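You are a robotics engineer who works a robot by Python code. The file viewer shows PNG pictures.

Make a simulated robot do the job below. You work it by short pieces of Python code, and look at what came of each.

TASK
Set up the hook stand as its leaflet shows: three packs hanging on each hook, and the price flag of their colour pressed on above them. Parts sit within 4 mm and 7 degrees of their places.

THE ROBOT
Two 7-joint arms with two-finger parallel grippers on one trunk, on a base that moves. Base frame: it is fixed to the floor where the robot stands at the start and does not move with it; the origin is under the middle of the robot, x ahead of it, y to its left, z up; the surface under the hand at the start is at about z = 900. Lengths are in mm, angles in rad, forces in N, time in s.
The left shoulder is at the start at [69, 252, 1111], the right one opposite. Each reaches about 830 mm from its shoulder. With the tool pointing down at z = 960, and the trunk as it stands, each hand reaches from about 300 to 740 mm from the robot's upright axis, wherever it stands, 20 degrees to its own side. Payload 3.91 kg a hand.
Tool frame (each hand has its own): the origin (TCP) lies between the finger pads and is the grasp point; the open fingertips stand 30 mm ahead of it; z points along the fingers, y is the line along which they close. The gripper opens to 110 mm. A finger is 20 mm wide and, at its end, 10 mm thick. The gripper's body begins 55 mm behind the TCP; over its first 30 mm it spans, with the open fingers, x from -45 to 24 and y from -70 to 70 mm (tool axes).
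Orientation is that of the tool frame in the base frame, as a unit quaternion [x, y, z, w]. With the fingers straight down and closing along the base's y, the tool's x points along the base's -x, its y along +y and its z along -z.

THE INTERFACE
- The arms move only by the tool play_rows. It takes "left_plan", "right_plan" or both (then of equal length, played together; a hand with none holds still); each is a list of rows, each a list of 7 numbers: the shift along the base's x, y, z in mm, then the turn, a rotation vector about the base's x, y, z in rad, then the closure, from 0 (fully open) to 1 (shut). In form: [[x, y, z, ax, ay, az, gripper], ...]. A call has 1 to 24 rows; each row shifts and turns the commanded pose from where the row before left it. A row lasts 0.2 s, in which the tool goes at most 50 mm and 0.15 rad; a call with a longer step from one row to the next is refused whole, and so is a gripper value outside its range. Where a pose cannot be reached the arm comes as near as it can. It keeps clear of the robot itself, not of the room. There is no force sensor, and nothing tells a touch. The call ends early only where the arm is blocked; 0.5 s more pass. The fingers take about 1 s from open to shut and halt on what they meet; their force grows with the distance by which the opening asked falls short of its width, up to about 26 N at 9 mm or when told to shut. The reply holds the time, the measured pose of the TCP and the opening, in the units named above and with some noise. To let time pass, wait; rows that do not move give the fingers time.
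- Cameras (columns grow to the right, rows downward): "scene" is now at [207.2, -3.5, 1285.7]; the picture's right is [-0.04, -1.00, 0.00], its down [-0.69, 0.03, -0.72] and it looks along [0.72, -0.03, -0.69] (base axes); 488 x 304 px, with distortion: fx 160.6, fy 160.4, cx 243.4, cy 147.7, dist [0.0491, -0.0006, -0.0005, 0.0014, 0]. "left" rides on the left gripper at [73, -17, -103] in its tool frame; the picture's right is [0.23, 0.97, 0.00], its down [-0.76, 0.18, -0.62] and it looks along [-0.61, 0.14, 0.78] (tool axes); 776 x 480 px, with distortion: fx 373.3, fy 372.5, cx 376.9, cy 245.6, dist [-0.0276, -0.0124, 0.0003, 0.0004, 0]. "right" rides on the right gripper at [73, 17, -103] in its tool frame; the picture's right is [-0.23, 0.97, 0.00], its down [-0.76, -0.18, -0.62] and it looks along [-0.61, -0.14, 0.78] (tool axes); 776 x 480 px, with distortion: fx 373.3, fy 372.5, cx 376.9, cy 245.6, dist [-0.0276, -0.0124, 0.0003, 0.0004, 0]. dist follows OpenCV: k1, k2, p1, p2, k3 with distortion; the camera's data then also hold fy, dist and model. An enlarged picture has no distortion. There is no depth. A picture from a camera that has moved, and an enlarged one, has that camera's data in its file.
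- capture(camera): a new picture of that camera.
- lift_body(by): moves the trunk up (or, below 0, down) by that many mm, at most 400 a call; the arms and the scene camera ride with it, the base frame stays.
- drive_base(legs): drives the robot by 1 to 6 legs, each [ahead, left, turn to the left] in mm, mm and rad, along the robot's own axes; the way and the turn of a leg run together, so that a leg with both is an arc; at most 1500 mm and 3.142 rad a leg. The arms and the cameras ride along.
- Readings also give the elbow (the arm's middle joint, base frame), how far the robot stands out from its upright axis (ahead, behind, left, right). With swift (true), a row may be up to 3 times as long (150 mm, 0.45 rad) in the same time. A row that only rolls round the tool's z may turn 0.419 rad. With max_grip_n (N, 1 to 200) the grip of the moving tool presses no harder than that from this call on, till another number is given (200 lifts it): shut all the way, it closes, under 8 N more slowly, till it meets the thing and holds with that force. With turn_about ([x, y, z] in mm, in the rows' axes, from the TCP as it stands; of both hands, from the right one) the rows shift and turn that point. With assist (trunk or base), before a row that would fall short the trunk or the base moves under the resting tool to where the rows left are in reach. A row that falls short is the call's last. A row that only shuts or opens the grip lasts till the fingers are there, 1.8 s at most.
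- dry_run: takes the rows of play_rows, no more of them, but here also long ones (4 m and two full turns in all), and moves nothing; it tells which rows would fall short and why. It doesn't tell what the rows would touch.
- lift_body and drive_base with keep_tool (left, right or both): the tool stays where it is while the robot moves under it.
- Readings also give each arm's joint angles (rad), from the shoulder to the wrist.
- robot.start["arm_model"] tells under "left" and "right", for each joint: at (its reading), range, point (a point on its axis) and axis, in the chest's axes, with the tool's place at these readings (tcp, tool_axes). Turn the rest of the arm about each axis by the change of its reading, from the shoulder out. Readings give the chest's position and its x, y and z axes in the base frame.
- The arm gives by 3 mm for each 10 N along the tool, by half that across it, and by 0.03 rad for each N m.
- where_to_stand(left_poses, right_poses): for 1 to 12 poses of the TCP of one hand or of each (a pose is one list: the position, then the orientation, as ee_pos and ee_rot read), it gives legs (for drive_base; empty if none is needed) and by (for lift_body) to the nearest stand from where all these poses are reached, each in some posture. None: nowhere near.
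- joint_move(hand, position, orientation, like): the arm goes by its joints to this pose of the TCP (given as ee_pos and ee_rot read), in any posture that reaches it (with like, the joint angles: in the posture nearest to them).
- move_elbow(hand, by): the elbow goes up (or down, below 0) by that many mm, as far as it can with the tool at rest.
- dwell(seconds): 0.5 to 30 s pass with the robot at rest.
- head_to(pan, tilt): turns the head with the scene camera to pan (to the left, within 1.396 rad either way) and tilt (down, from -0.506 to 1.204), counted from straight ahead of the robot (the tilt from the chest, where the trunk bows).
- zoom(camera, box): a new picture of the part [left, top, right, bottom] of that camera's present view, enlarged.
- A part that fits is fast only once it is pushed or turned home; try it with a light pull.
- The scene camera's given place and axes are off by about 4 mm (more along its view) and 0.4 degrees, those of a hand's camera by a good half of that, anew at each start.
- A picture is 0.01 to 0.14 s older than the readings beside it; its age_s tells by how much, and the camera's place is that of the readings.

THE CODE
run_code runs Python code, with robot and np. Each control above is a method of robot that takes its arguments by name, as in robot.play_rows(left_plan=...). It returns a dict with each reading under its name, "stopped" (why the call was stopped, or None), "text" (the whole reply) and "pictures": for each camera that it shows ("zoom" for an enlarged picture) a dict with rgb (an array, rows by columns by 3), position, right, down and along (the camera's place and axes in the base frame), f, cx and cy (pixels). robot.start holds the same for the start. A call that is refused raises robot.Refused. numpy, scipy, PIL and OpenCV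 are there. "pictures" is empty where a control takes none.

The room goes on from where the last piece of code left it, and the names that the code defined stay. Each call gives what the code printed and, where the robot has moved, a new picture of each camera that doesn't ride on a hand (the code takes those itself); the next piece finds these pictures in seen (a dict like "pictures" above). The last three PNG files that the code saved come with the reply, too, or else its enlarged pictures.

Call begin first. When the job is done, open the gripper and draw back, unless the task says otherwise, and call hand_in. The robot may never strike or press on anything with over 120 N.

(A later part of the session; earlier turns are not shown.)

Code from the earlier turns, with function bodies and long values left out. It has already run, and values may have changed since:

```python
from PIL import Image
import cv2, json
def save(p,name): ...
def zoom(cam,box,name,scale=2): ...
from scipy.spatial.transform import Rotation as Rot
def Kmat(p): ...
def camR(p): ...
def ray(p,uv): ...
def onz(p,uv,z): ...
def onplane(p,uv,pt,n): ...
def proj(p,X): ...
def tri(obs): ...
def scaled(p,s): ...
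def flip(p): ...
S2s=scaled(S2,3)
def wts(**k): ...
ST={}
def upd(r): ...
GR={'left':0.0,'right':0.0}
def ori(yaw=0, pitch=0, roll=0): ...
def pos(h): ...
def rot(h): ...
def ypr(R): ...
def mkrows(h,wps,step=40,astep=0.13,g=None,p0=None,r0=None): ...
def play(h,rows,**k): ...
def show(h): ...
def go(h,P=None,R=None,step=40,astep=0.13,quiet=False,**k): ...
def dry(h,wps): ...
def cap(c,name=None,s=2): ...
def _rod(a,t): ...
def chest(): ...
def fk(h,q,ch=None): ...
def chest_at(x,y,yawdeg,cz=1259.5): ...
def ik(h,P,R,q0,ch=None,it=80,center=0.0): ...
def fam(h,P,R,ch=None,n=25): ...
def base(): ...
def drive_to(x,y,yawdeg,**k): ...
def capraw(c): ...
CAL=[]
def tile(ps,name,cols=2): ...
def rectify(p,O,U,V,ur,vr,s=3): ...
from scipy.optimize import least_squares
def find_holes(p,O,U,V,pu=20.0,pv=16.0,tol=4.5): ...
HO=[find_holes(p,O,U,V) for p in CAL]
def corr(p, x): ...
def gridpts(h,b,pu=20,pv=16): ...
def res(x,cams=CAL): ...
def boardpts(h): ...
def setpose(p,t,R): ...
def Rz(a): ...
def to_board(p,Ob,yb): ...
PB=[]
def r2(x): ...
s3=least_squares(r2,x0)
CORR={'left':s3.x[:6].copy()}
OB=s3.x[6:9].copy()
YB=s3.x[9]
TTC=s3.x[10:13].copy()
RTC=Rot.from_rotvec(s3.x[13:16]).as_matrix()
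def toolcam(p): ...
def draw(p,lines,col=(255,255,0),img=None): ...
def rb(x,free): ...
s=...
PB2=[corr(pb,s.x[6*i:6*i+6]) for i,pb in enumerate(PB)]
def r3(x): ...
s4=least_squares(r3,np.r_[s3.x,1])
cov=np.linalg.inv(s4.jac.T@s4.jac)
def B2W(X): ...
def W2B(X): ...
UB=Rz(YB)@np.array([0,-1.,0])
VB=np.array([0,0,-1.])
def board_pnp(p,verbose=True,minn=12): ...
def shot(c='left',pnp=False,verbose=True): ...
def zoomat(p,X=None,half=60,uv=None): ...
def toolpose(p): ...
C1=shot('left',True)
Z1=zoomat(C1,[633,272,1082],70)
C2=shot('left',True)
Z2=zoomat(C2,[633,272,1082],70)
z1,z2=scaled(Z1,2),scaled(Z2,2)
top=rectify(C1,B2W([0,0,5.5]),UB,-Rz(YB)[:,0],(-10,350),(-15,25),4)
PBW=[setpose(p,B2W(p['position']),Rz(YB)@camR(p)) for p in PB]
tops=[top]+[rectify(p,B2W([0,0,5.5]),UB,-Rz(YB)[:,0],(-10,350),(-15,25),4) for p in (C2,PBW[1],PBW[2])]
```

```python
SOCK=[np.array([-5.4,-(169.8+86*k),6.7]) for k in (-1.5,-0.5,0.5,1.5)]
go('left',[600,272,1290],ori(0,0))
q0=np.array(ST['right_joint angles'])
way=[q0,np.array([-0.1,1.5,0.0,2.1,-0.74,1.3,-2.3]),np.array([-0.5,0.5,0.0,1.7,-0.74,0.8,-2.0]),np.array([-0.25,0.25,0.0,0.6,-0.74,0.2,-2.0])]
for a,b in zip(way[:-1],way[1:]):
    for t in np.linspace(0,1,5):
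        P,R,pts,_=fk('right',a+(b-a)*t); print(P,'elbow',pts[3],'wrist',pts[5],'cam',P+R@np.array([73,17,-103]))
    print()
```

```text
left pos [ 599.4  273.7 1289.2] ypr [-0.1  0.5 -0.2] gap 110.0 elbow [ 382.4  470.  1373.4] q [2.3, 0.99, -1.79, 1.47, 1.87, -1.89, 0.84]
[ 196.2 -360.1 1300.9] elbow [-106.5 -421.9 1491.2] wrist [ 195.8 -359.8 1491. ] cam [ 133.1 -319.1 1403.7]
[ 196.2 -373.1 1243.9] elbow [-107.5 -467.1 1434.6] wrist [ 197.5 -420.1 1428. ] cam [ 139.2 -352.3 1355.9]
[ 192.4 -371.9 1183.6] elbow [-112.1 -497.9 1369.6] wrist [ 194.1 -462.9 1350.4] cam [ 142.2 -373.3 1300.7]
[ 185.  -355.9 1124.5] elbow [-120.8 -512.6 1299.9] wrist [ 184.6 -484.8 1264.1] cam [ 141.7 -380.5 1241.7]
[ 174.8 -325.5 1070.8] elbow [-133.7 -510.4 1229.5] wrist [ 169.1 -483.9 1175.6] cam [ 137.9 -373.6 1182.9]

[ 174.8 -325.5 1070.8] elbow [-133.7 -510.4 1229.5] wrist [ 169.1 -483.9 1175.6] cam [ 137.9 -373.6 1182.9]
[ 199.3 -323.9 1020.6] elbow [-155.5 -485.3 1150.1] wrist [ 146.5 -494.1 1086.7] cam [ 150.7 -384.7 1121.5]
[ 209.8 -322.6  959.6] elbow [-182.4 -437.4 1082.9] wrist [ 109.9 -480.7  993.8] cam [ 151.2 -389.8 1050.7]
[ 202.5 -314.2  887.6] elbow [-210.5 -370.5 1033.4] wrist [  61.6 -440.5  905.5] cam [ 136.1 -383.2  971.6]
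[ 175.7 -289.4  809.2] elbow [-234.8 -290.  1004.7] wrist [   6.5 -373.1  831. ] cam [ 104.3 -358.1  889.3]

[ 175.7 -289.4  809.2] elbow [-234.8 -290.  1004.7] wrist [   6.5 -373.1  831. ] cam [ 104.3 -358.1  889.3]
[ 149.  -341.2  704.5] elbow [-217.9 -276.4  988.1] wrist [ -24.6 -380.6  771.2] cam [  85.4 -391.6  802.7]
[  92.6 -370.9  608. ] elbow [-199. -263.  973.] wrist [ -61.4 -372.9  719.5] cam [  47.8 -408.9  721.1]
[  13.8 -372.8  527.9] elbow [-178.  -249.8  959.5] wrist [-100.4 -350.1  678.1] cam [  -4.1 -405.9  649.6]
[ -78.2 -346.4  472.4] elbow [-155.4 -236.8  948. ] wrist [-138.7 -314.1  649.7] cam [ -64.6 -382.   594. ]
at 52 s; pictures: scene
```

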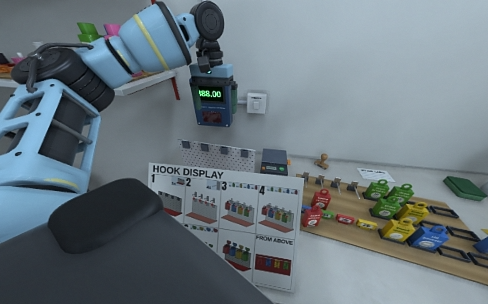

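```python
def jmove(h,q):
    P,R,_,_=fk(h,q)
    r=upd(robot.joint_move(hand=h,position=P.tolist(),orientation=Rot.from_matrix(R).as_quat().tolist(),like=[float(x) for x in q])); show(h); return r
way=[np.array([-0.1,1.5,0.0,2.0,-0.74,1.3,-2.3]),np.array([-0.5,1.0,0.0,1.8,-0.74,1.0,-2.1]),np.array([-0.65,0.55,0.0,1.55,-0.74,0.7,-2.0]),np.array([-0.3,0.25,0.0,0.7,-0.74,0.2,-2.0])]
for q in way:
    print(fk('right',q)[0]); r=jmove('right',q)
    if r['stopped']: break
print(ST['stands out'])
```

```text
[ 188.8 -359.2 1063.2]
right pos [ 188.6 -359.  1062.2] ypr [-71.6 -47.8  32.1] gap 110.3 elbow [-138.7 -508.5 1221.5] q [-0.13, 1.48, 0.05, 2.0, -0.76, 1.32, -2.28]
[ 148.8 -336.   877.5]
right pos [ 149.4 -335.4  877.8] ypr [-124.   -72.7    7. ] gap 110.3 elbow [-214.9 -429.3 1097.8] q [-0.5, 1.01, -0.02, 1.79, -0.73, 0.99, -2.11]
[  70.7 -313.6  719. ]
right pos [  70.9 -313.9  717.9] ypr [-165.4  -63.9  -15.3] gap 110.3 elbow [-268.8 -290.  1036.4] q [-0.65, 0.54, 0.01, 1.55, -0.75, 0.7, -1.99]
[ -65.6 -343.   483.1]
right pos [ -65.3 -344.2  483. ] ypr [147.6 -23.5  -3.5] gap 110.3 elbow [-171.8 -230.3  953.7] q [-0.3, 0.25, 0.01, 0.7, -0.79, 0.2, -1.96]
[497.0, 280.0, 583.0, 475.0]
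at 60 s; pictures: scene
```

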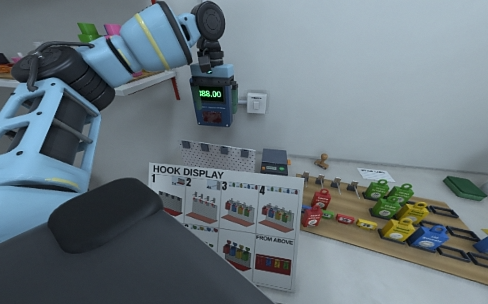

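```python
r=drive_to(105,-370,-20); show('left')
upd(robot.head_to(pan=0.4,tilt=0.8))
go('left',[620,-170,1130],ori(0,0)); upd(robot.dwell(seconds=0.5))
D1=shot('left'); save(scaled(D1,2),'l.png')
```

```text
base [ 101.6 -373.1] yaw -19.9 t 64.6 out [497.0, 280.0, 582.0, 475.0]
left pos [ 659.7 -145.3 1288.3] ypr [-0.   0.2 -0.2] gap 110.0 elbow [ 444.8   50.2 1375.1] q [2.31, 0.98, -1.81, 1.46, 1.88, -1.88, 0.83]
left pos [ 619.7 -169.1 1129.4] ypr [ 0.1  0.3 -0. ] gap 110.0 elbow [ 440.8   82.  1317.9] q [2.08, 1.13, -1.88, 1.85, 1.74, -1.56, 1.04]
at 68 s; pictures: scene, l.png
```

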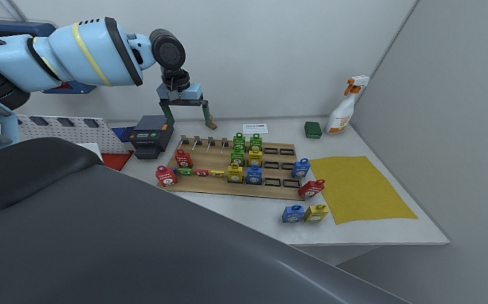

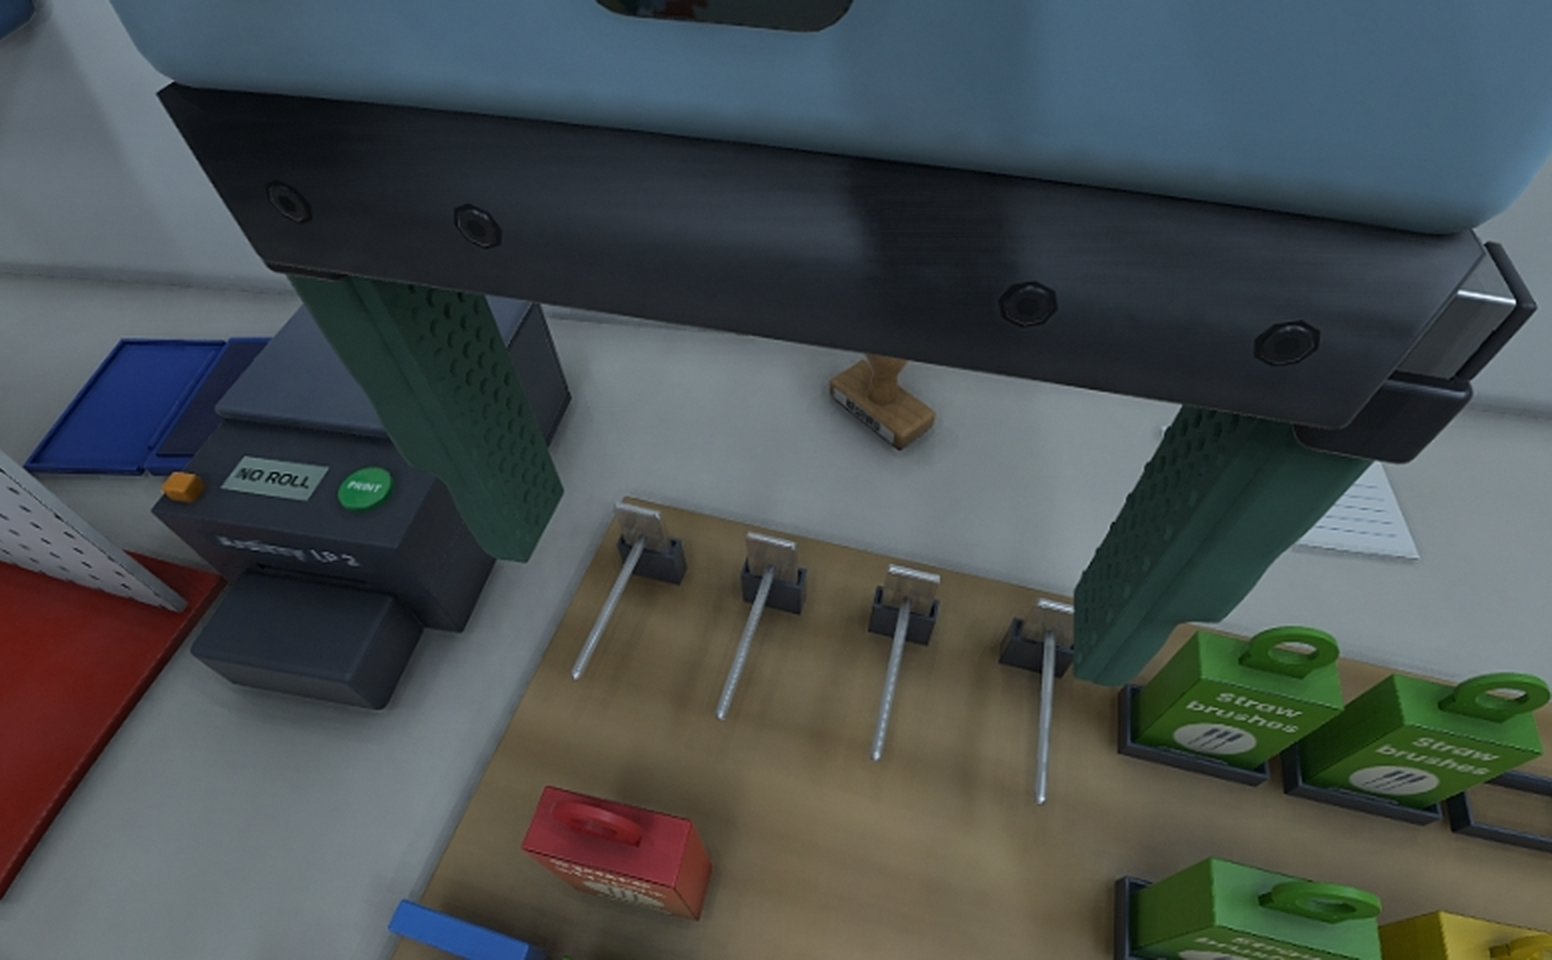

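```python
go('left',[680,-150,1090],ori(0,0)); upd(robot.dwell(seconds=0.5))
D2=shot('left'); save(scaled(D2,2),'l.png')
go('left',[660,-250,1100],ori(35,15)); upd(robot.dwell(seconds=0.5))
D3=shot('left'); save(scaled(D3,2),'l2.png')
```

```text
left pos [ 679.3 -150.3 1091.7] ypr [ 0.1 -0.5  0.3] gap 110.0 elbow [ 457.4   58.5 1306.7] q [2.01, 1.05, -1.93, 1.59, 1.72, -1.48, 0.85]
left pos [ 662.  -250.2 1099.9] ypr [35.2 14.9 -0.1] gap 110.0 elbow [ 491.1   -3.4 1332.9] q [2.03, 0.83, -1.96, 1.76, 1.52, -1.47, 1.87]
at 71 s; pictures: scene, l.png, l2.png
```

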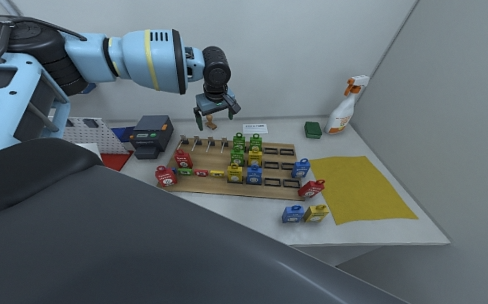

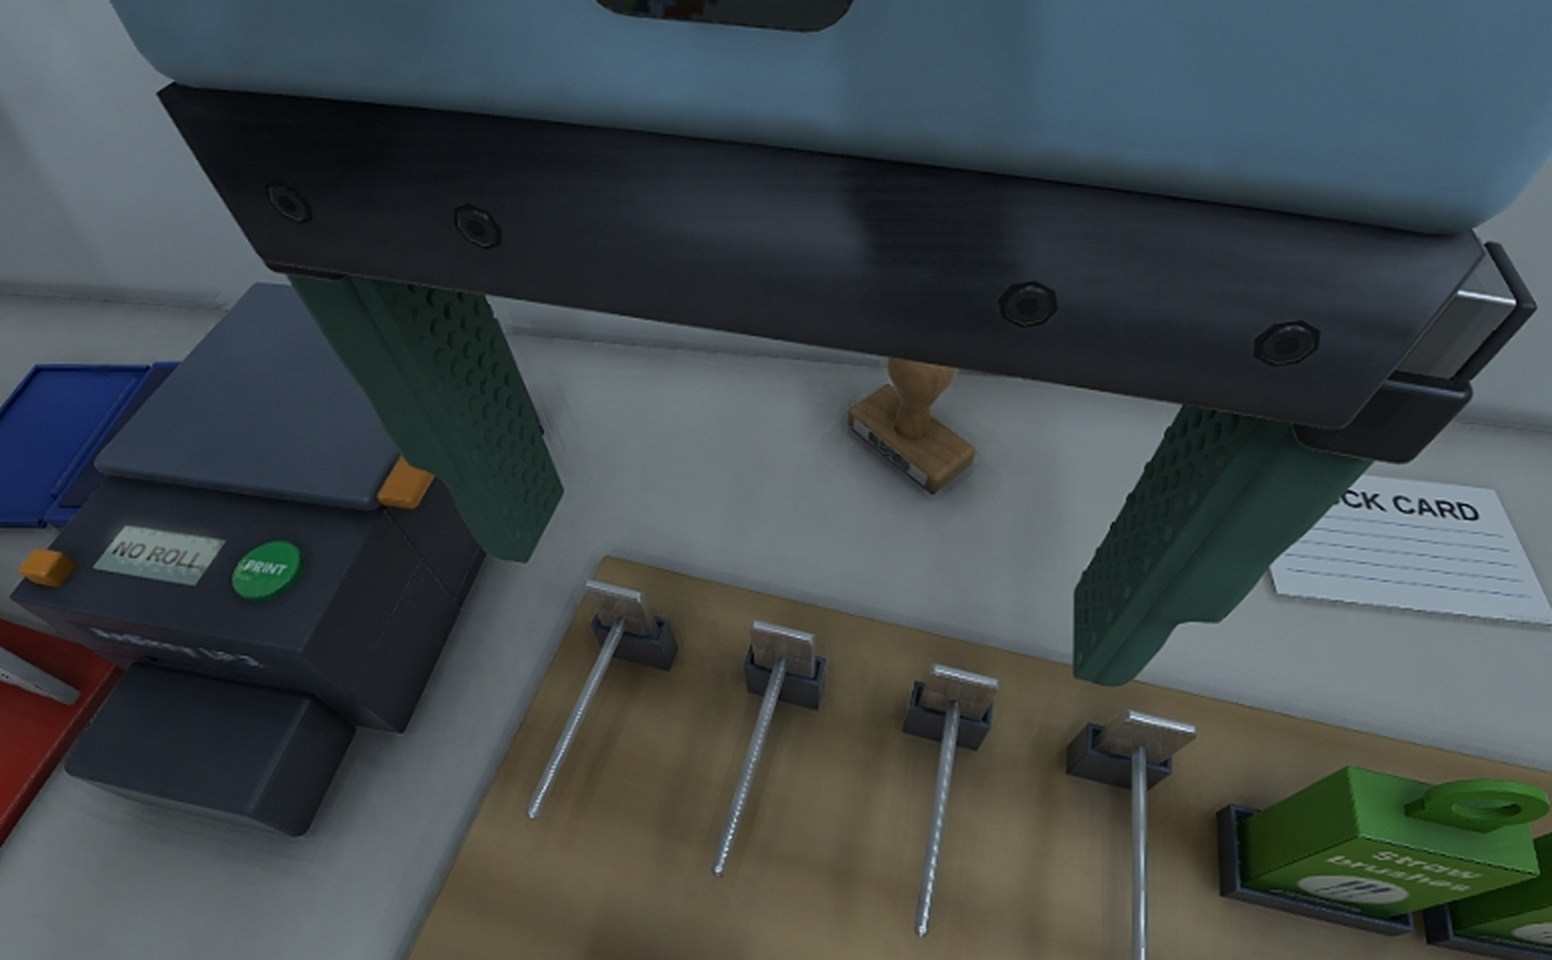

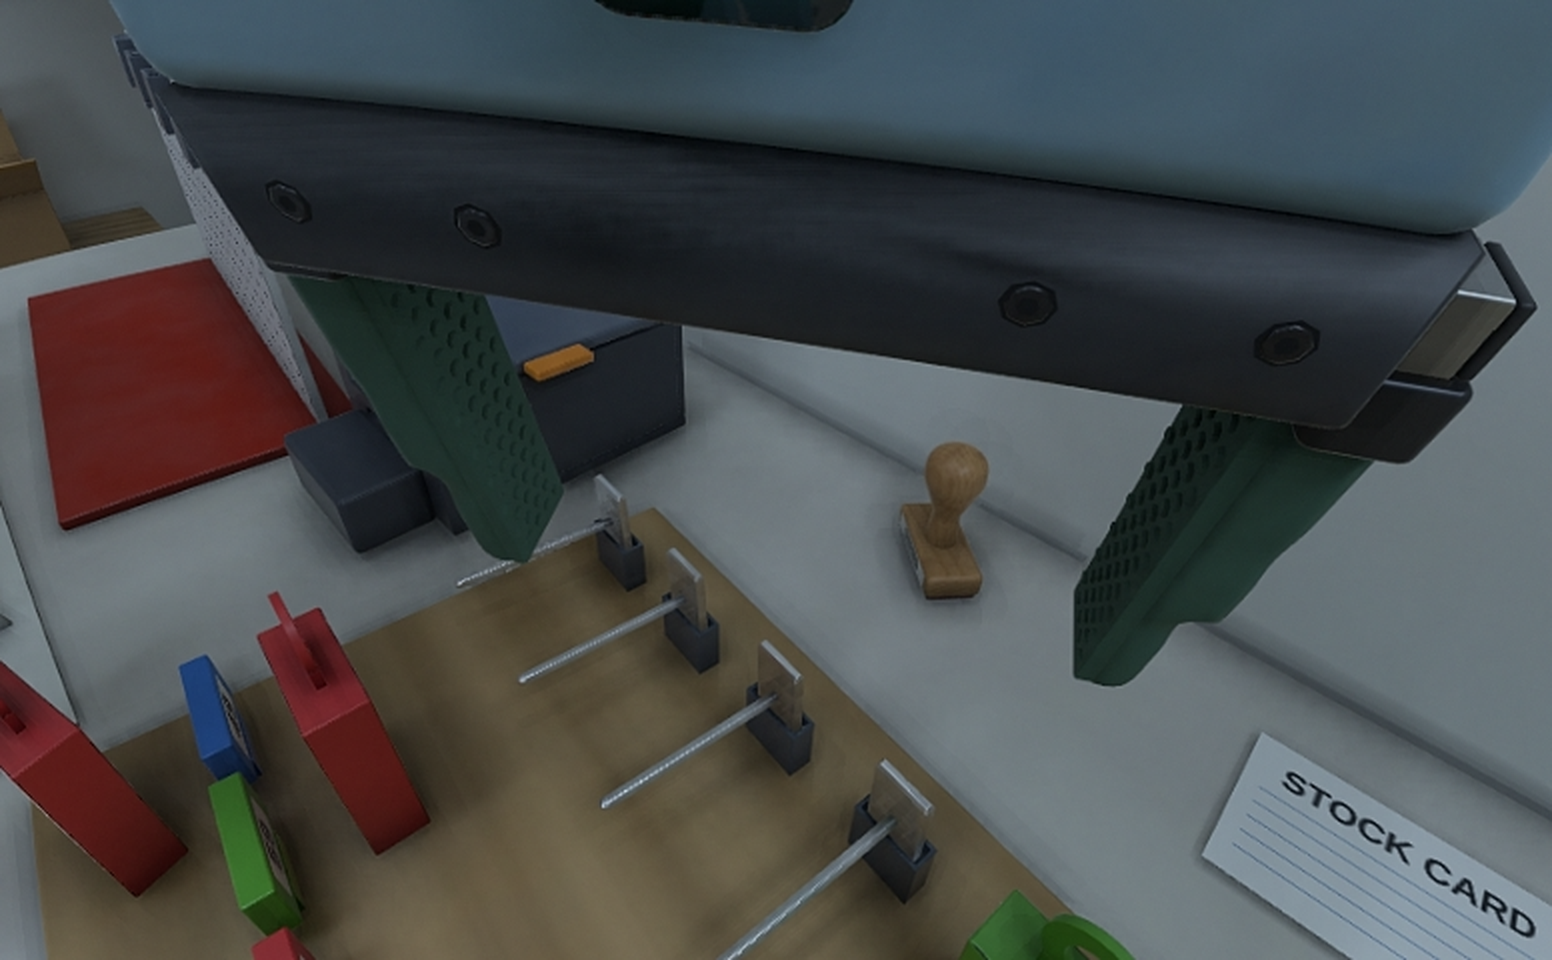

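```python
d1,d2,d3=[scaled(p,2) for p in (D1,D2,D3)]
T=lambda *a: tri([(p,uv) for p,uv in zip((d1,d2,d3),a) if uv is not None])
print('tips'); 
print(T((576,676),(532,814),(460,583))); print(T((721,715),(718,872),(522,680))); print(T((876,756),(921,932),(604,804))); print(T((1041,800),None,None) if 0 else '')
print('roots')
print(T((639,543),(619,624),(607,522)));print(T((769,573),(779,663),(679,602)));print(T((905,605),(953,706),(771,701)));print(T((1049,637),(1139,751),(890,824)))
print('top front L / R')
print(T((615,507),(586,586),(595,479)),T((659,516),(640,598),(620,499)))
print(T((747,538),(753,628),(668,551)),T((795,547),(813,641),(697,577)))
print(T((888,571),(934,673),(761,644)),T((939,582),(997,688),(796,679)))
print(T((1038,606),(1128,717),(881,764)),T(None,(1195,734),(927,814)))
print('board corner',T((624,497),(605,555),(653,507)))
Z=zoomat(D3,uv=(360,350),half=85); save(scaled(Z,2),'z1.png'); ZH=scaled(Z,2)
```

```text
tips
(array([642.7, -74.5, 948.9]), array([0.3, 0.2, 0.5]))
(array([ 640.3, -135.8,  949.1]), array([0.7, 0.2, 0.8]))
(array([ 638.1, -196.9,  949.3]), array([0.8, 0.1, 0.9]))

roots
(array([711.5, -75.7, 945.2]), array([0.8, 0.8, 0.3]))
(array([ 709.8, -137.2,  944.3]), array([0.3, 1. , 0.7]))
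(array([ 707.9, -199.1,  943.6]), array([0.5, 1.2, 0.8]))
(array([ 705.7, -261. ,  944.8]), array([0.7, 1. , 0.6]))
top front L / R
(array([713.8, -66.8, 965.7]), array([0.5, 0.9, 1.2])) (array([713.8, -87.3, 966.4]), array([0.1, 0.4, 0.4]))
(array([ 711.5, -128. ,  966.3]), array([0.5, 0.7, 0.5])) (array([ 710.7, -149.1,  968.1]), array([0.3, 0.4, 0.3]))
(array([ 709.6, -189.3,  965.6]), array([0.6, 0.6, 0.1])) (array([ 708.3, -209.9,  967. ]), array([0.1, 0.2, 0.2]))
(array([ 708.1, -250.9,  964.9]), array([0.7, 0.8, 0.1])) (array([ 706.8, -271.6,  965.2]), array([0.6, 0.6]))
board corner (array([756.2, -44.5, 910.8]), array([0.4, 0.9, 0.5]))
at 71 s; pictures: z1.png
```

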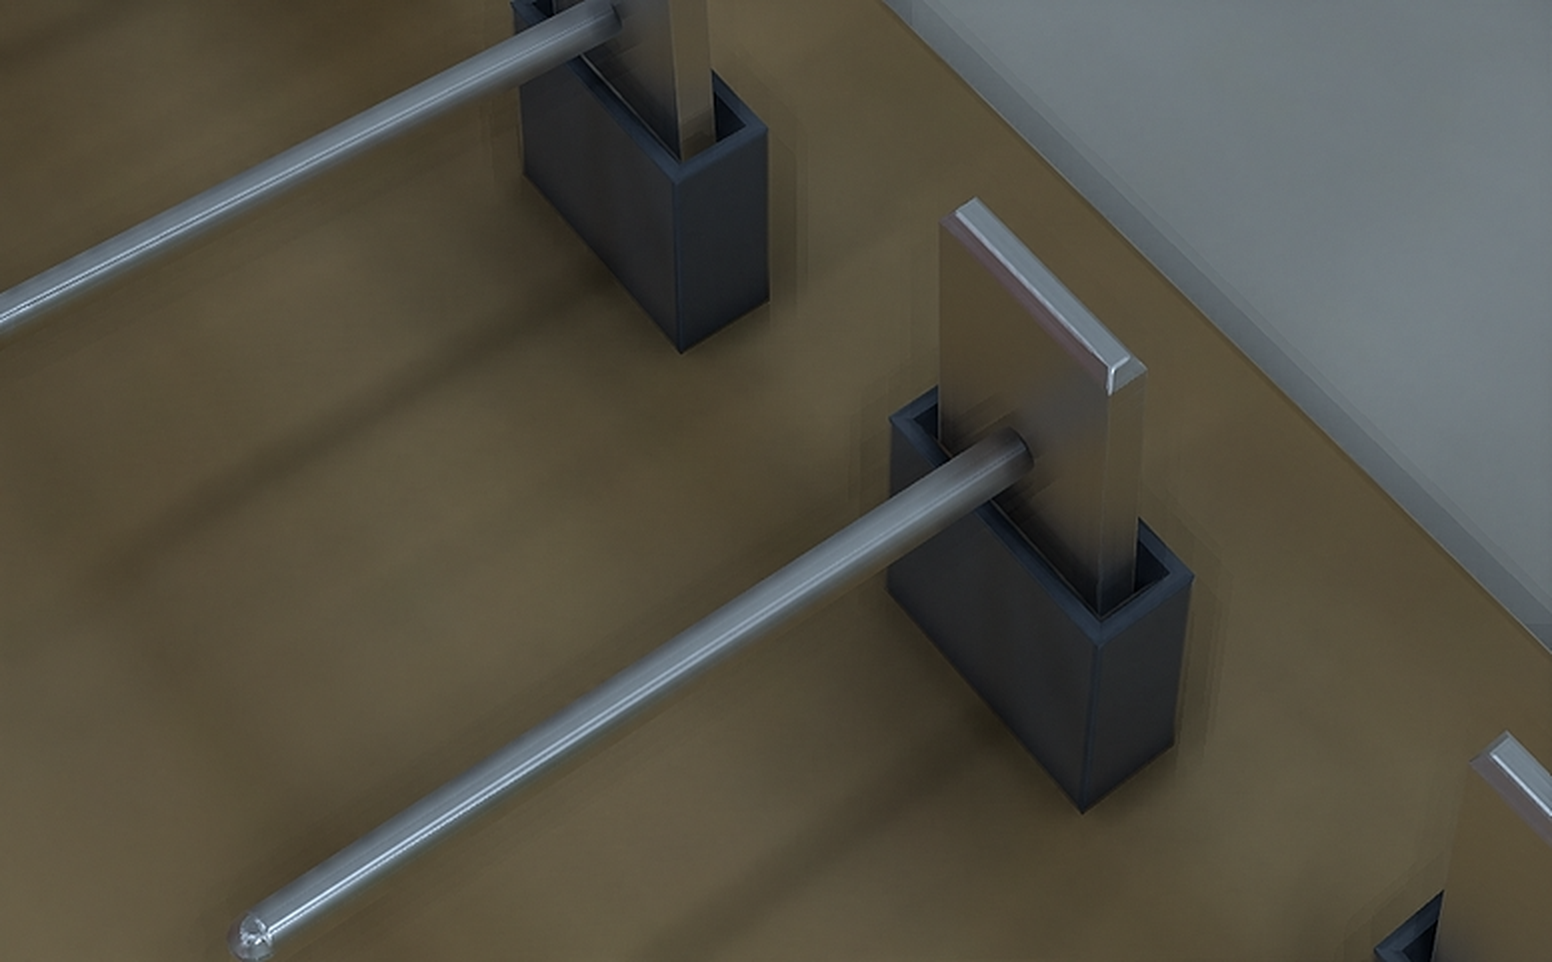

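```python
ya=np.radians(-1.85); ex=Rz(ya)[:,0]; ey=Rz(ya)[:,1]
c3=np.array([709,-199.4,966])
def loc(P): return (np.array(P)-c3)@Rz(ya)
for n,uv,yy in [('R front top',(1109,393),-11),('R front low',(1100,610),-11),('R back top',(1145,373),-11),('R back low',(1136,585),-11),('L front top',(940,222),11),('L front low',(939,435),11),('top',(1121,358),-10),('root',(1018,452),0),('tip',(250,940),0),('holder FR top',(1099,645),-14),('holder BR top',(1194,577),-14),('holder FR bot',(1083,813),-14),('holder BR bot',(1173,744),-14),('holder FL top',(890,418),14)]:
    print(n,loc(onplane(ZH,[uv],c3+yy*ey,ey)[0]))
LEAF=np.array([[459.4,-7.2,1168],[410.6,408,1171]])
def segd(a,b,c,d):
    s=np.linspace(0,1,40)[:,None]; A=a+(b-a)*s; B=c+(d-c)*s
    return np.linalg.norm(A[:,None]-B[None],axis=2).min()
def clear(q,ch=None):
    P,R,pts,_=fk('left',q,ch); cam=P+R@TTC
    return dict(upper=round(segd(pts[1],pts[3],*LEAF)),fore=round(segd(pts[3],pts[5],*LEAF)),hand=round(segd(pts[5],P,*LEAF)),cam=round(segd(cam,cam,*LEAF)))
for y in (-77,-261):
    q,e,mg,pts=ik('left',[712,y,976],ori(-2,5),ST['left_joint angles']); print(e,mg,pts[3],clear(q))
```

```text
R front top [ -1.5 -11.    0.5]
R front low [ -0.2 -11.  -30. ]
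R back top [  2.3 -11.   -0.1]
R back low [  3.8 -11.  -30.1]
L front top [-1.  11.  -0.6]
L front low [ -0.1  11.  -30. ]
top [  0.4 -10.    2.2]
root [ -0.7  -0.  -19.9]
tip [-71.8  -0.  -15.9]
holder FR top [ -3.  -14.  -28.8]
holder BR top [  7.6 -14.  -29. ]
holder FR bot [ -3.  -14.  -54.3]
holder BR bot [  7.5 -14.  -54.3]
holder FL top [ -3.3  14.  -28.1]
2.0404048099046306e-08 0.5265500034004815 [ 448.1   78.1 1266.4] {'upper': 98, 'fore': 89, 'hand': 246, 'cam': 210}
6.383029253615069e-08 0.6047932564308247 [ 509.7  -34.3 1263.4] {'upper': 103, 'fore': 111, 'hand': 346, 'cam': 330}
at 71 s; pictures: none, as the robot has not moved
```

```python
def grip(h,w=None,g=None,**k):
    GR[h]=float(np.clip(1-w/110,0,1)) if g is None else g
    r=upd(robot.play_rows(**{h+'_plan':[[0,0,0,0,0,0,GR[h]]]},**k)); return r
def nudge(h,d=(0,0,0),w=(0,0,0),step=40,**k):
    d=np.array(d,float); w=np.array(w,float); n=int(max(1,np.ceil(np.linalg.norm(d)/step),np.ceil(np.linalg.norm(w)/0.13)))
    return play(h,[[*map(float,d/n),*map(float,w/n),GR[h]]]*n,**k)
def settle(t=0.5): return upd(robot.dwell(seconds=t))
def best(p):
    # tool pose from the picture's camera pose (board-referenced if there is one), else averaged with the reading
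    P,R=toolpose(p)
    if p.get('pnp'): return P,R
    Rm=Rot.from_quat(p['tq']); return (P+p['tp'])/2,Rot.from_rotvec((R*Rm.inv()).as_rotvec()/2)*Rm
def fine(P,R,pnp=False,n=2,tol=0.5,atol=0.35):
    for i in range(n+1):
        settle(); p=shot('left',pnp,False); P0,R0_=best(p); d=np.array(P)-P0; w=(R*R0_.inv()).as_rotvec()
        if i==n or (np.abs(d).max()<tol and np.degrees(np.linalg.norm(w))<atol): break
        nudge('left',d,w)
    with np.printoptions(precision=2): print('fine: err',-d,'ang',-np.degrees(w),'pnp',p.get('pnp'),'clear',clear(ST['left_joint angles']))
    return p
HOOK=[np.array([709.4,-199.6,968.3])+ey*61.7*k for k in (2,1,0,-1)]
RH=ori(-1.85,2.7); zt=RH.apply([0,0,1])
go('left',HOOK[2]-zt*90,RH); grip('left',40)
p=fine(HOOK[2]-zt*45,RH,n=1)
def hooklines(top,R):
    # R: tool-like frame of the hook (z down the plate, x toward the rod)
    f=lambda L:[top+R.apply(np.array(x,float)) for x in L]
    return [f([(2,11,1.5),(2,-11,1.5),(2,-11,57),(2,11,57),(2,11,1.5)]),f([(2,0,22),(72.8,0,14.6)])]
z=scaled(zoomat(p,HOOK[2]+[-20,0,-10],150),2); Image.fromarray(draw(z,hooklines(HOOK[2],RH))).save('z1.png'); show('left')
```

```text
left pos [ 704.8 -199.6 1057.3] ypr [-2.1  3.  -0.3] gap 110.0 elbow [ 483.1   21.4 1295.4] q [1.9, 0.92, -1.92, 1.51, 1.67, -1.36, 0.87]
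fine: err [-0.51  0.67  0.85] ang [ 0.06 -0.25  0.07] pnp None clear {'upper': 111, 'fore': 116, 'hand': 306, 'cam': 271}
left pos [ 706.3 -198.6 1013.7] ypr [-1.8  3.   0.2] gap 40.0 elbow [ 488.1   14.9 1281.2] q [1.83, 0.9, -1.95, 1.48, 1.64, -1.28, 0.88]
at 76 s; pictures: scene, z1.png
```

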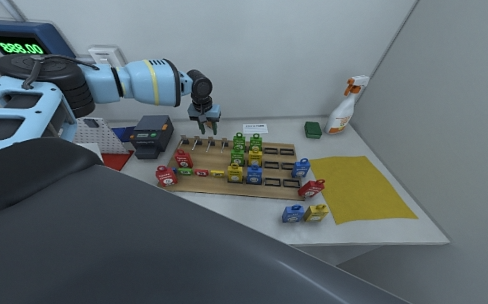

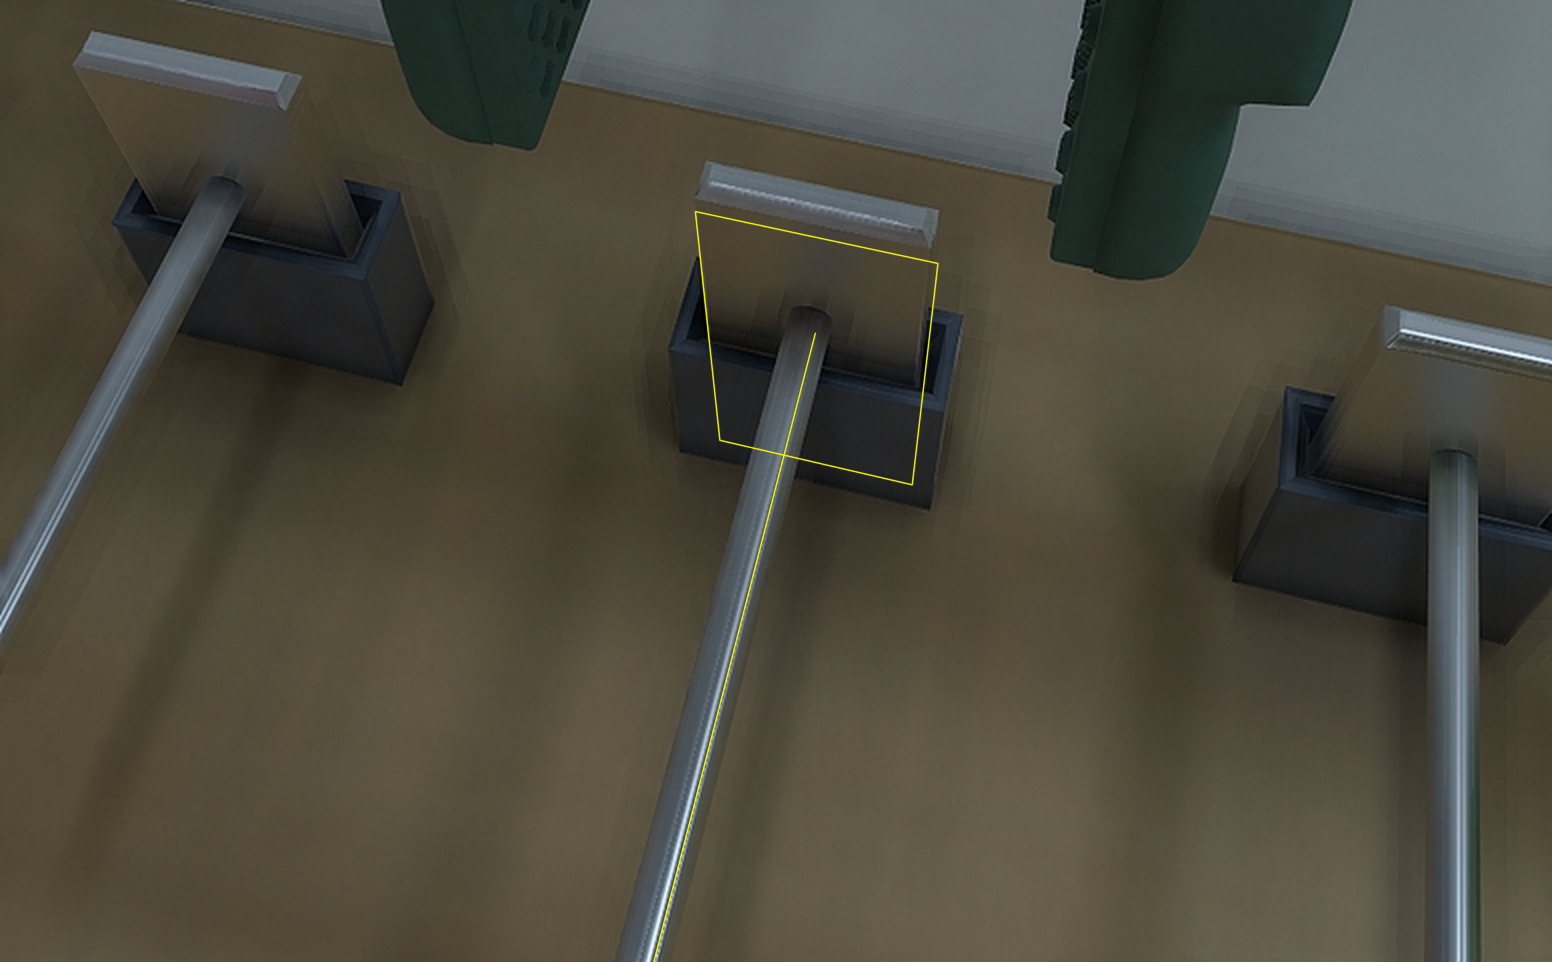

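```python
nudge('left',zt*35+np.array([1,0,-0.5]),step=15); settle(); show('left')
grip('left',g=1); show('left')
G0=shot('left')
nudge('left',-zt*15,step=8); nudge('left',[0,0,45],step=15); settle(); show('left')
G1=shot('left'); save(scaled(G1,2),'l.png')
P,R=toolpose(G1); ZG=scaled(zoomat(G1,P+R.apply([15,0,35]),130),2); Image.fromarray(draw(ZG,hooklines(P+R.apply([0,0,10]),R))).save('z1.png')
```

```text
left pos [ 710.2 -199.3  977.5] ypr [-1.8  3.   0.2] gap 40.0 elbow [ 491.7    9.2 1261.9] q [1.75, 0.87, -1.95, 1.43, 1.62, -1.22, 0.87]
left pos [ 710.2 -199.2  977.6] ypr [-1.8  3.   0.2] gap 21.1 elbow [ 491.7    9.2 1261.9] q [1.75, 0.87, -1.95, 1.44, 1.62, -1.22, 0.87]
left pos [ 709.1 -199.8 1038.5] ypr [-1.8  2.9  0.2] gap 21.1 elbow [ 488.2   17.  1288.8] q [1.87, 0.9, -1.93, 1.48, 1.66, -1.33, 0.87]
at 80 s; pictures: scene, l.png, z1.png
```

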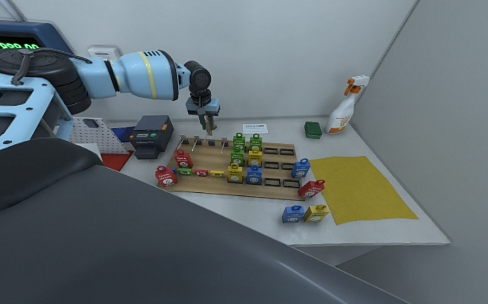

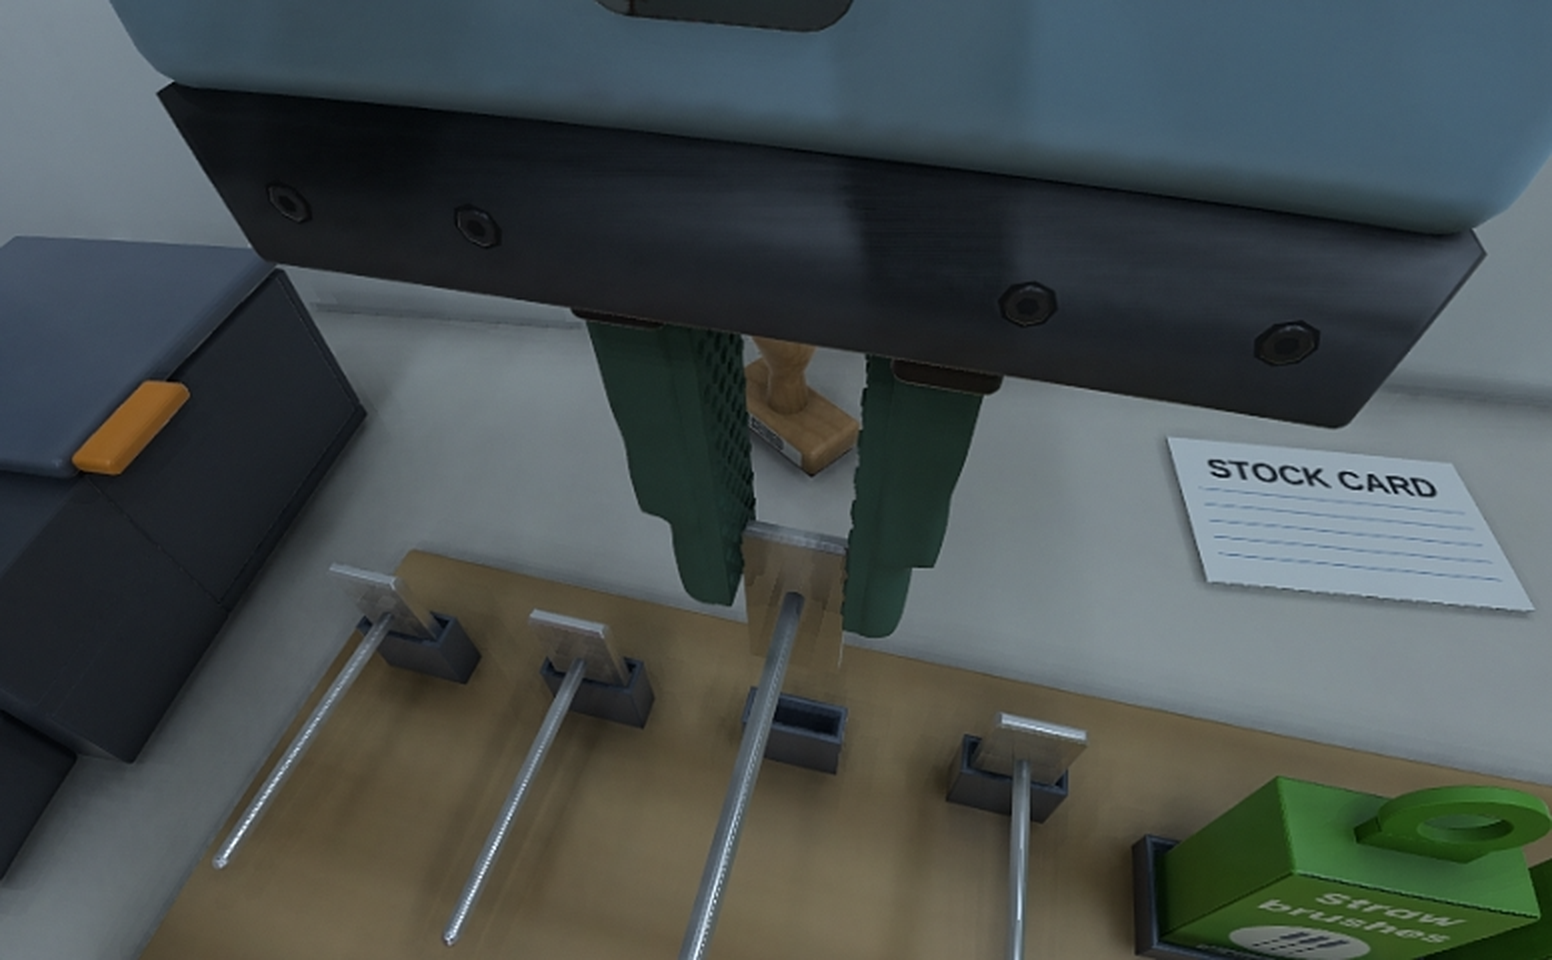

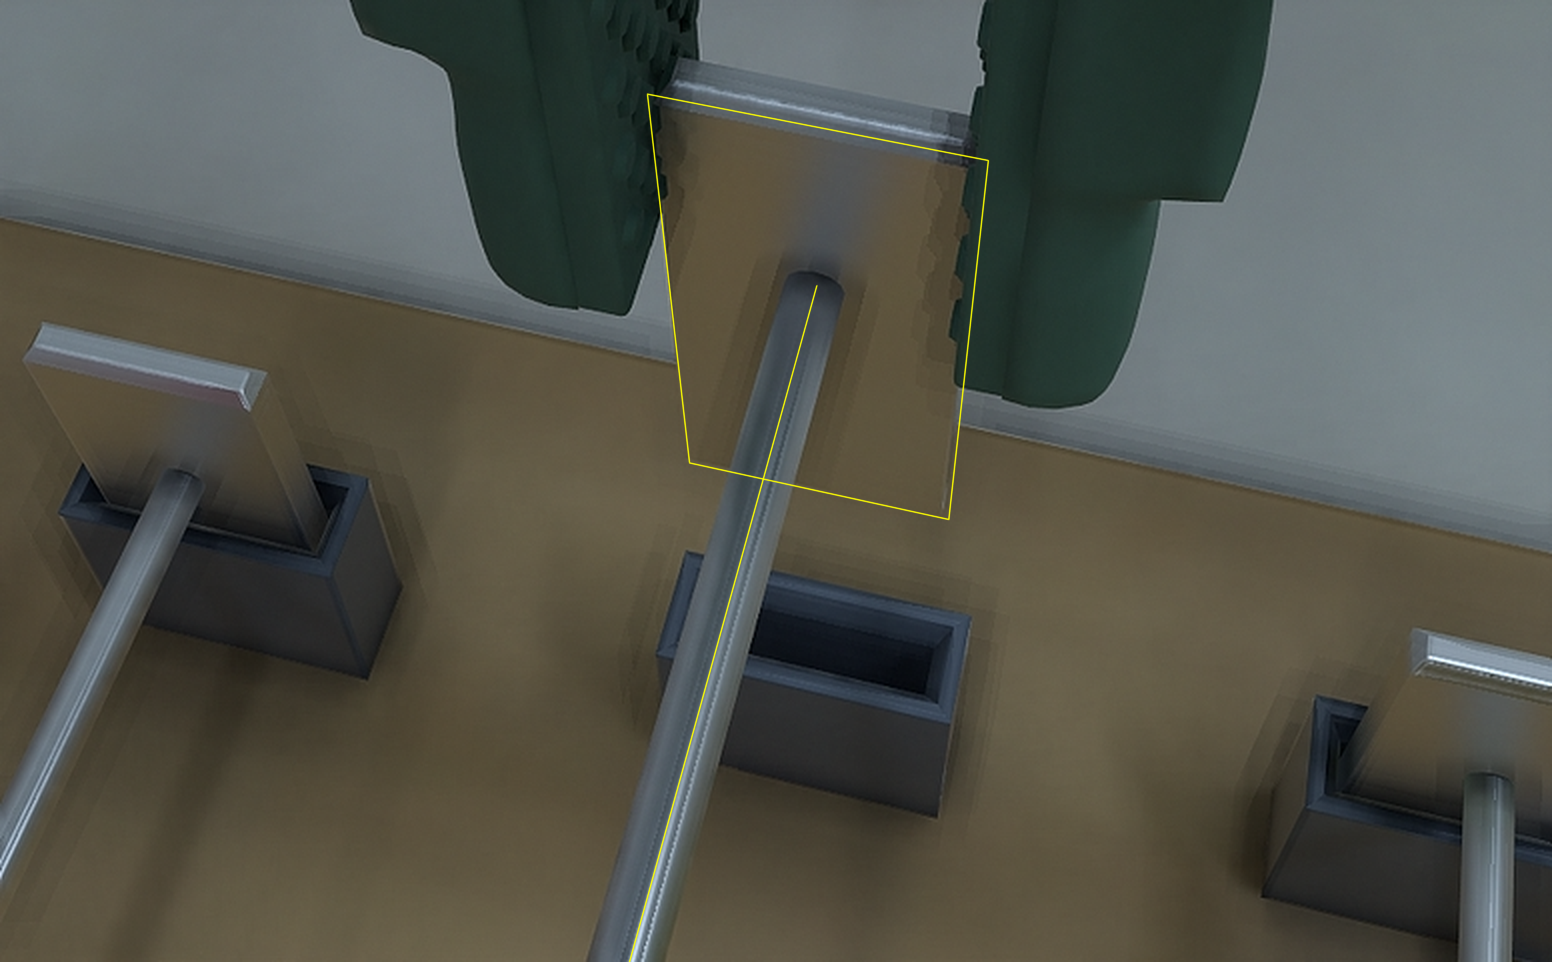

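```python
def local2w(P):
    bx,by,th=base(); return Rz(th+np.radians(20))@np.array(P,float)+np.array([bx,by,0])
CARRY=[560,240,1290]
def to_stand(y=50):
    P=pos('left'); go('left',[P[0],P[1],max(P[2],1130)],None,quiet=True)
    go('left',local2w(CARRY),ori(0,0),quiet=True); drive_to(40,y,-20); upd(robot.head_to(pan=0.75,tilt=0.55)); show('left')
def to_parts(x=105,y=-385):
    P=pos('left'); go('left',[P[0],P[1],1230],None,quiet=True)
    go('left',local2w(CARRY),ori(0,0),quiet=True); drive_to(x,y,-20); upd(robot.head_to(pan=0.4,tilt=0.8)); show('left')
to_stand()
S3=shot('scene'); save(scaled(S3,3),'s.png')
```

```text
base [44.3 52.3] yaw -20.3 t 86.4 out [497.0, 280.0, 582.0, 475.0]
left pos [ 605.2  286.5 1292. ] ypr [-0.6 -0.2  0.2] gap 21.1 elbow [ 386.6  471.3 1374.6] q [2.3, 0.99, -1.8, 1.43, 1.86, -1.91, 0.79]
at 88 s; pictures: scene, s.png
```

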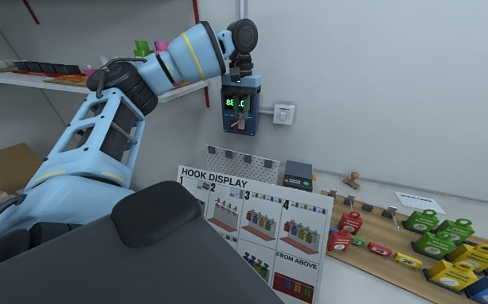

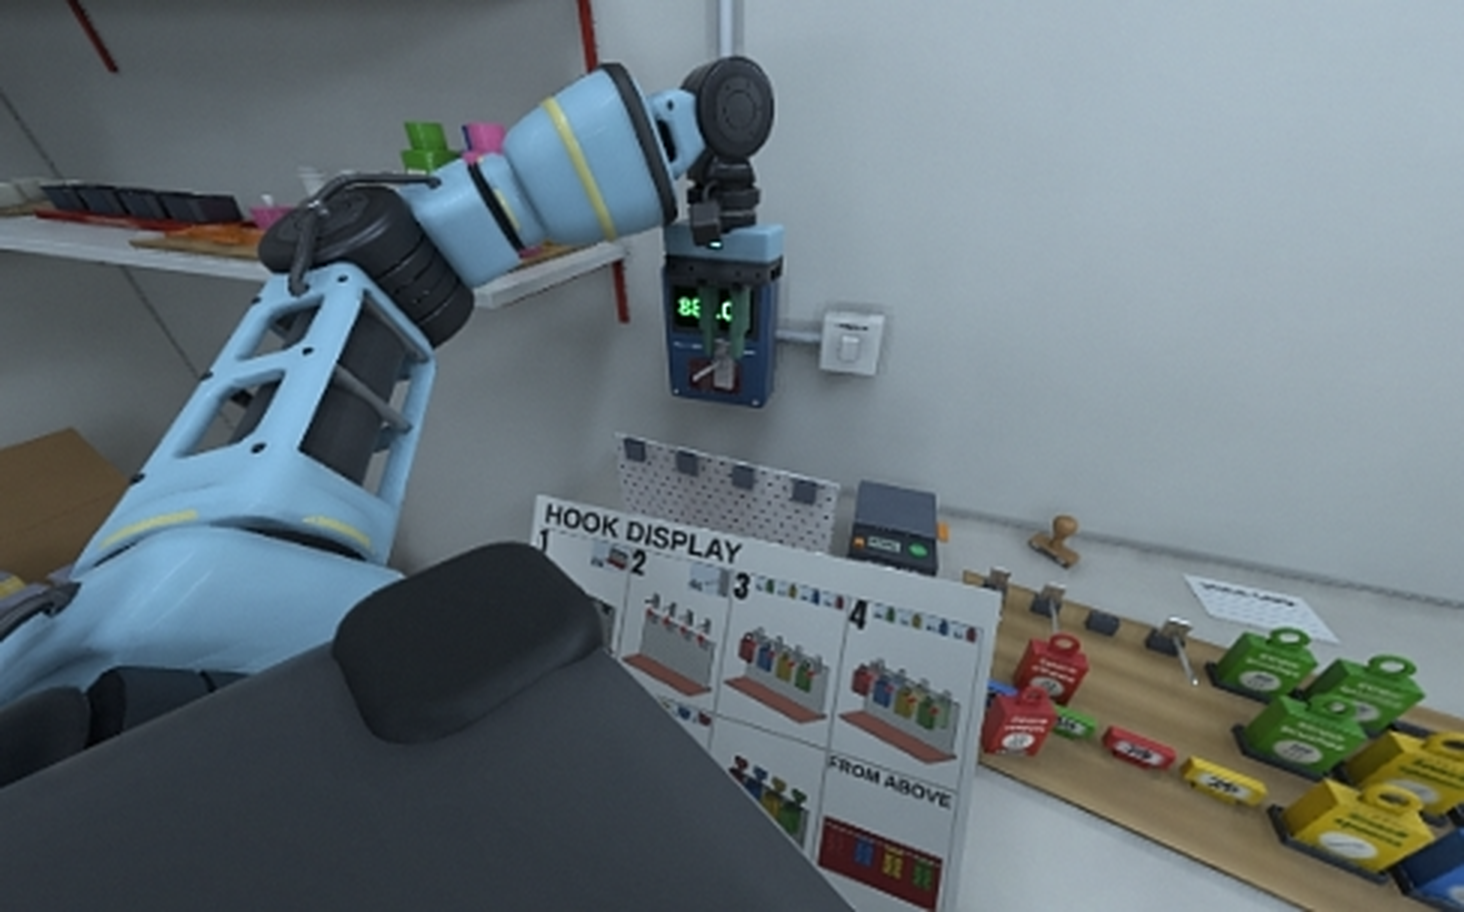

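```python
S3s=scaled(S3,3)
print('corner',tri([(S3s,(491,297)),(S2s,(548,240))]), onz(S3s,[(491,297),(627,247),(0,231)],1325), onz(S2s,[(548,240),(670,202)],1325))
print('corner on x',onplane(S3s,[(491,297),(491,307)],np.array([575,0,0]),np.array([1,0,0])))
c4=scaled(corr(CAL[4],CORR['left']),2)
print('side edge from hand cam', onz(c4,[(0,450),(280,278)],1325))
q=ST['left_joint angles'];P,R,pts,_=fk('left',q)
# forearm bulge: silhouette points
for uv in [(608,63),(660,228),(545,98),(610,243),(365,185),(468,310),(772,100),(697,100)]:
    v=ray(S3s,uv)[0]; o=S3s['position']; ln=o+v*np.linspace(200,700,500)[:,None]
    s=np.linspace(0,1,100)[:,None]; A=pts[3]+(pts[5]-pts[3])*s; D=np.linalg.norm(ln[:,None]-A[None],axis=2); i,j=np.unravel_index(D.argmin(),D.shape); print(uv,'r %.0f at s %.2f'%(D.min(),s[j,0]))
for k in range(4):
    S=B2W(SOCK[k])
    for dz in (90,38):
        qq,e,mg,pts=ik('left',S+[0,0,dz],ori(0,0),q); print(k,dz,round(e,4),round(mg,2),pts[3],pts[5],clear(qq))
```

```text
corner (array([ 442.9,  435.5, 1354.3]), array([1.2, 1.2])) [[ 524.2  529.9 1325. ]
 [ 845.1  566.9 1325. ]
 [ 480.3 1409.2 1325. ]] [[ 542.   544.5 1325. ]
 [ 862.1  585.  1325. ]]
corner on x [[ 575.   587.8 1306.7]
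 [ 575.   592.2 1294. ]]
side edge from hand cam [[ 552.   534.4 1325. ]
 [ 685.2  559.2 1325. ]]
(608, 63) r 66 at s 0.74
(660, 228) r 49 at s 0.69
(545, 98) r 63 at s 0.56
(610, 243) r 42 at s 0.54
(365, 185) r 57 at s 0.10
(468, 310) r 39 at s 0.12
(772, 100) r 41 at s 1.00
(697, 100) r 23 at s 0.93
0 90 0.0 0.25 [ 346.1  535.9 1313.2] [ 634.4  444.2 1373.7] {'upper': 187, 'fore': 189, 'hand': 227, 'cam': 191}
0 38 0.0 0.37 [ 342.6  541.6 1298.2] [ 634.4  444.2 1321.7] {'upper': 182, 'fore': 171, 'hand': 227, 'cam': 164}
1 90 0.0 0.29 [ 370.3  510.  1324. ] [ 634.3  358.2 1373.7] {'upper': 175, 'fore': 178, 'hand': 217, 'cam': 183}
1 38 0.0 0.4 [ 369.1  515.3 1307.7] [ 634.3  358.2 1321.7] {'upper': 167, 'fore': 158, 'hand': 216, 'cam': 155}
2 90 0.0 0.34 [ 399.5  469.1 1337. ] [ 634.2  272.2 1373.7] {'upper': 166, 'fore': 175, 'hand': 207, 'cam': 176}
2 38 0.0 0.44 [ 400.7  473.9 1318.7] [ 634.2  272.2 1321.7] {'upper': 153, 'fore': 154, 'hand': 206, 'cam': 146}
3 90 0.0 0.38 [ 426.7  413.3 1348.6] [ 634.1  186.1 1373.7] {'upper': 166, 'fore': 178, 'hand': 197, 'cam': 169}
3 38 0.0 0.48 [ 430.1  417.7 1328.3] [ 634.1  186.1 1321.7] {'upper': 150, 'fore': 159, 'hand': 196, 'cam': 138}
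at 88 s; pictures: none, as the robot has not moved
```

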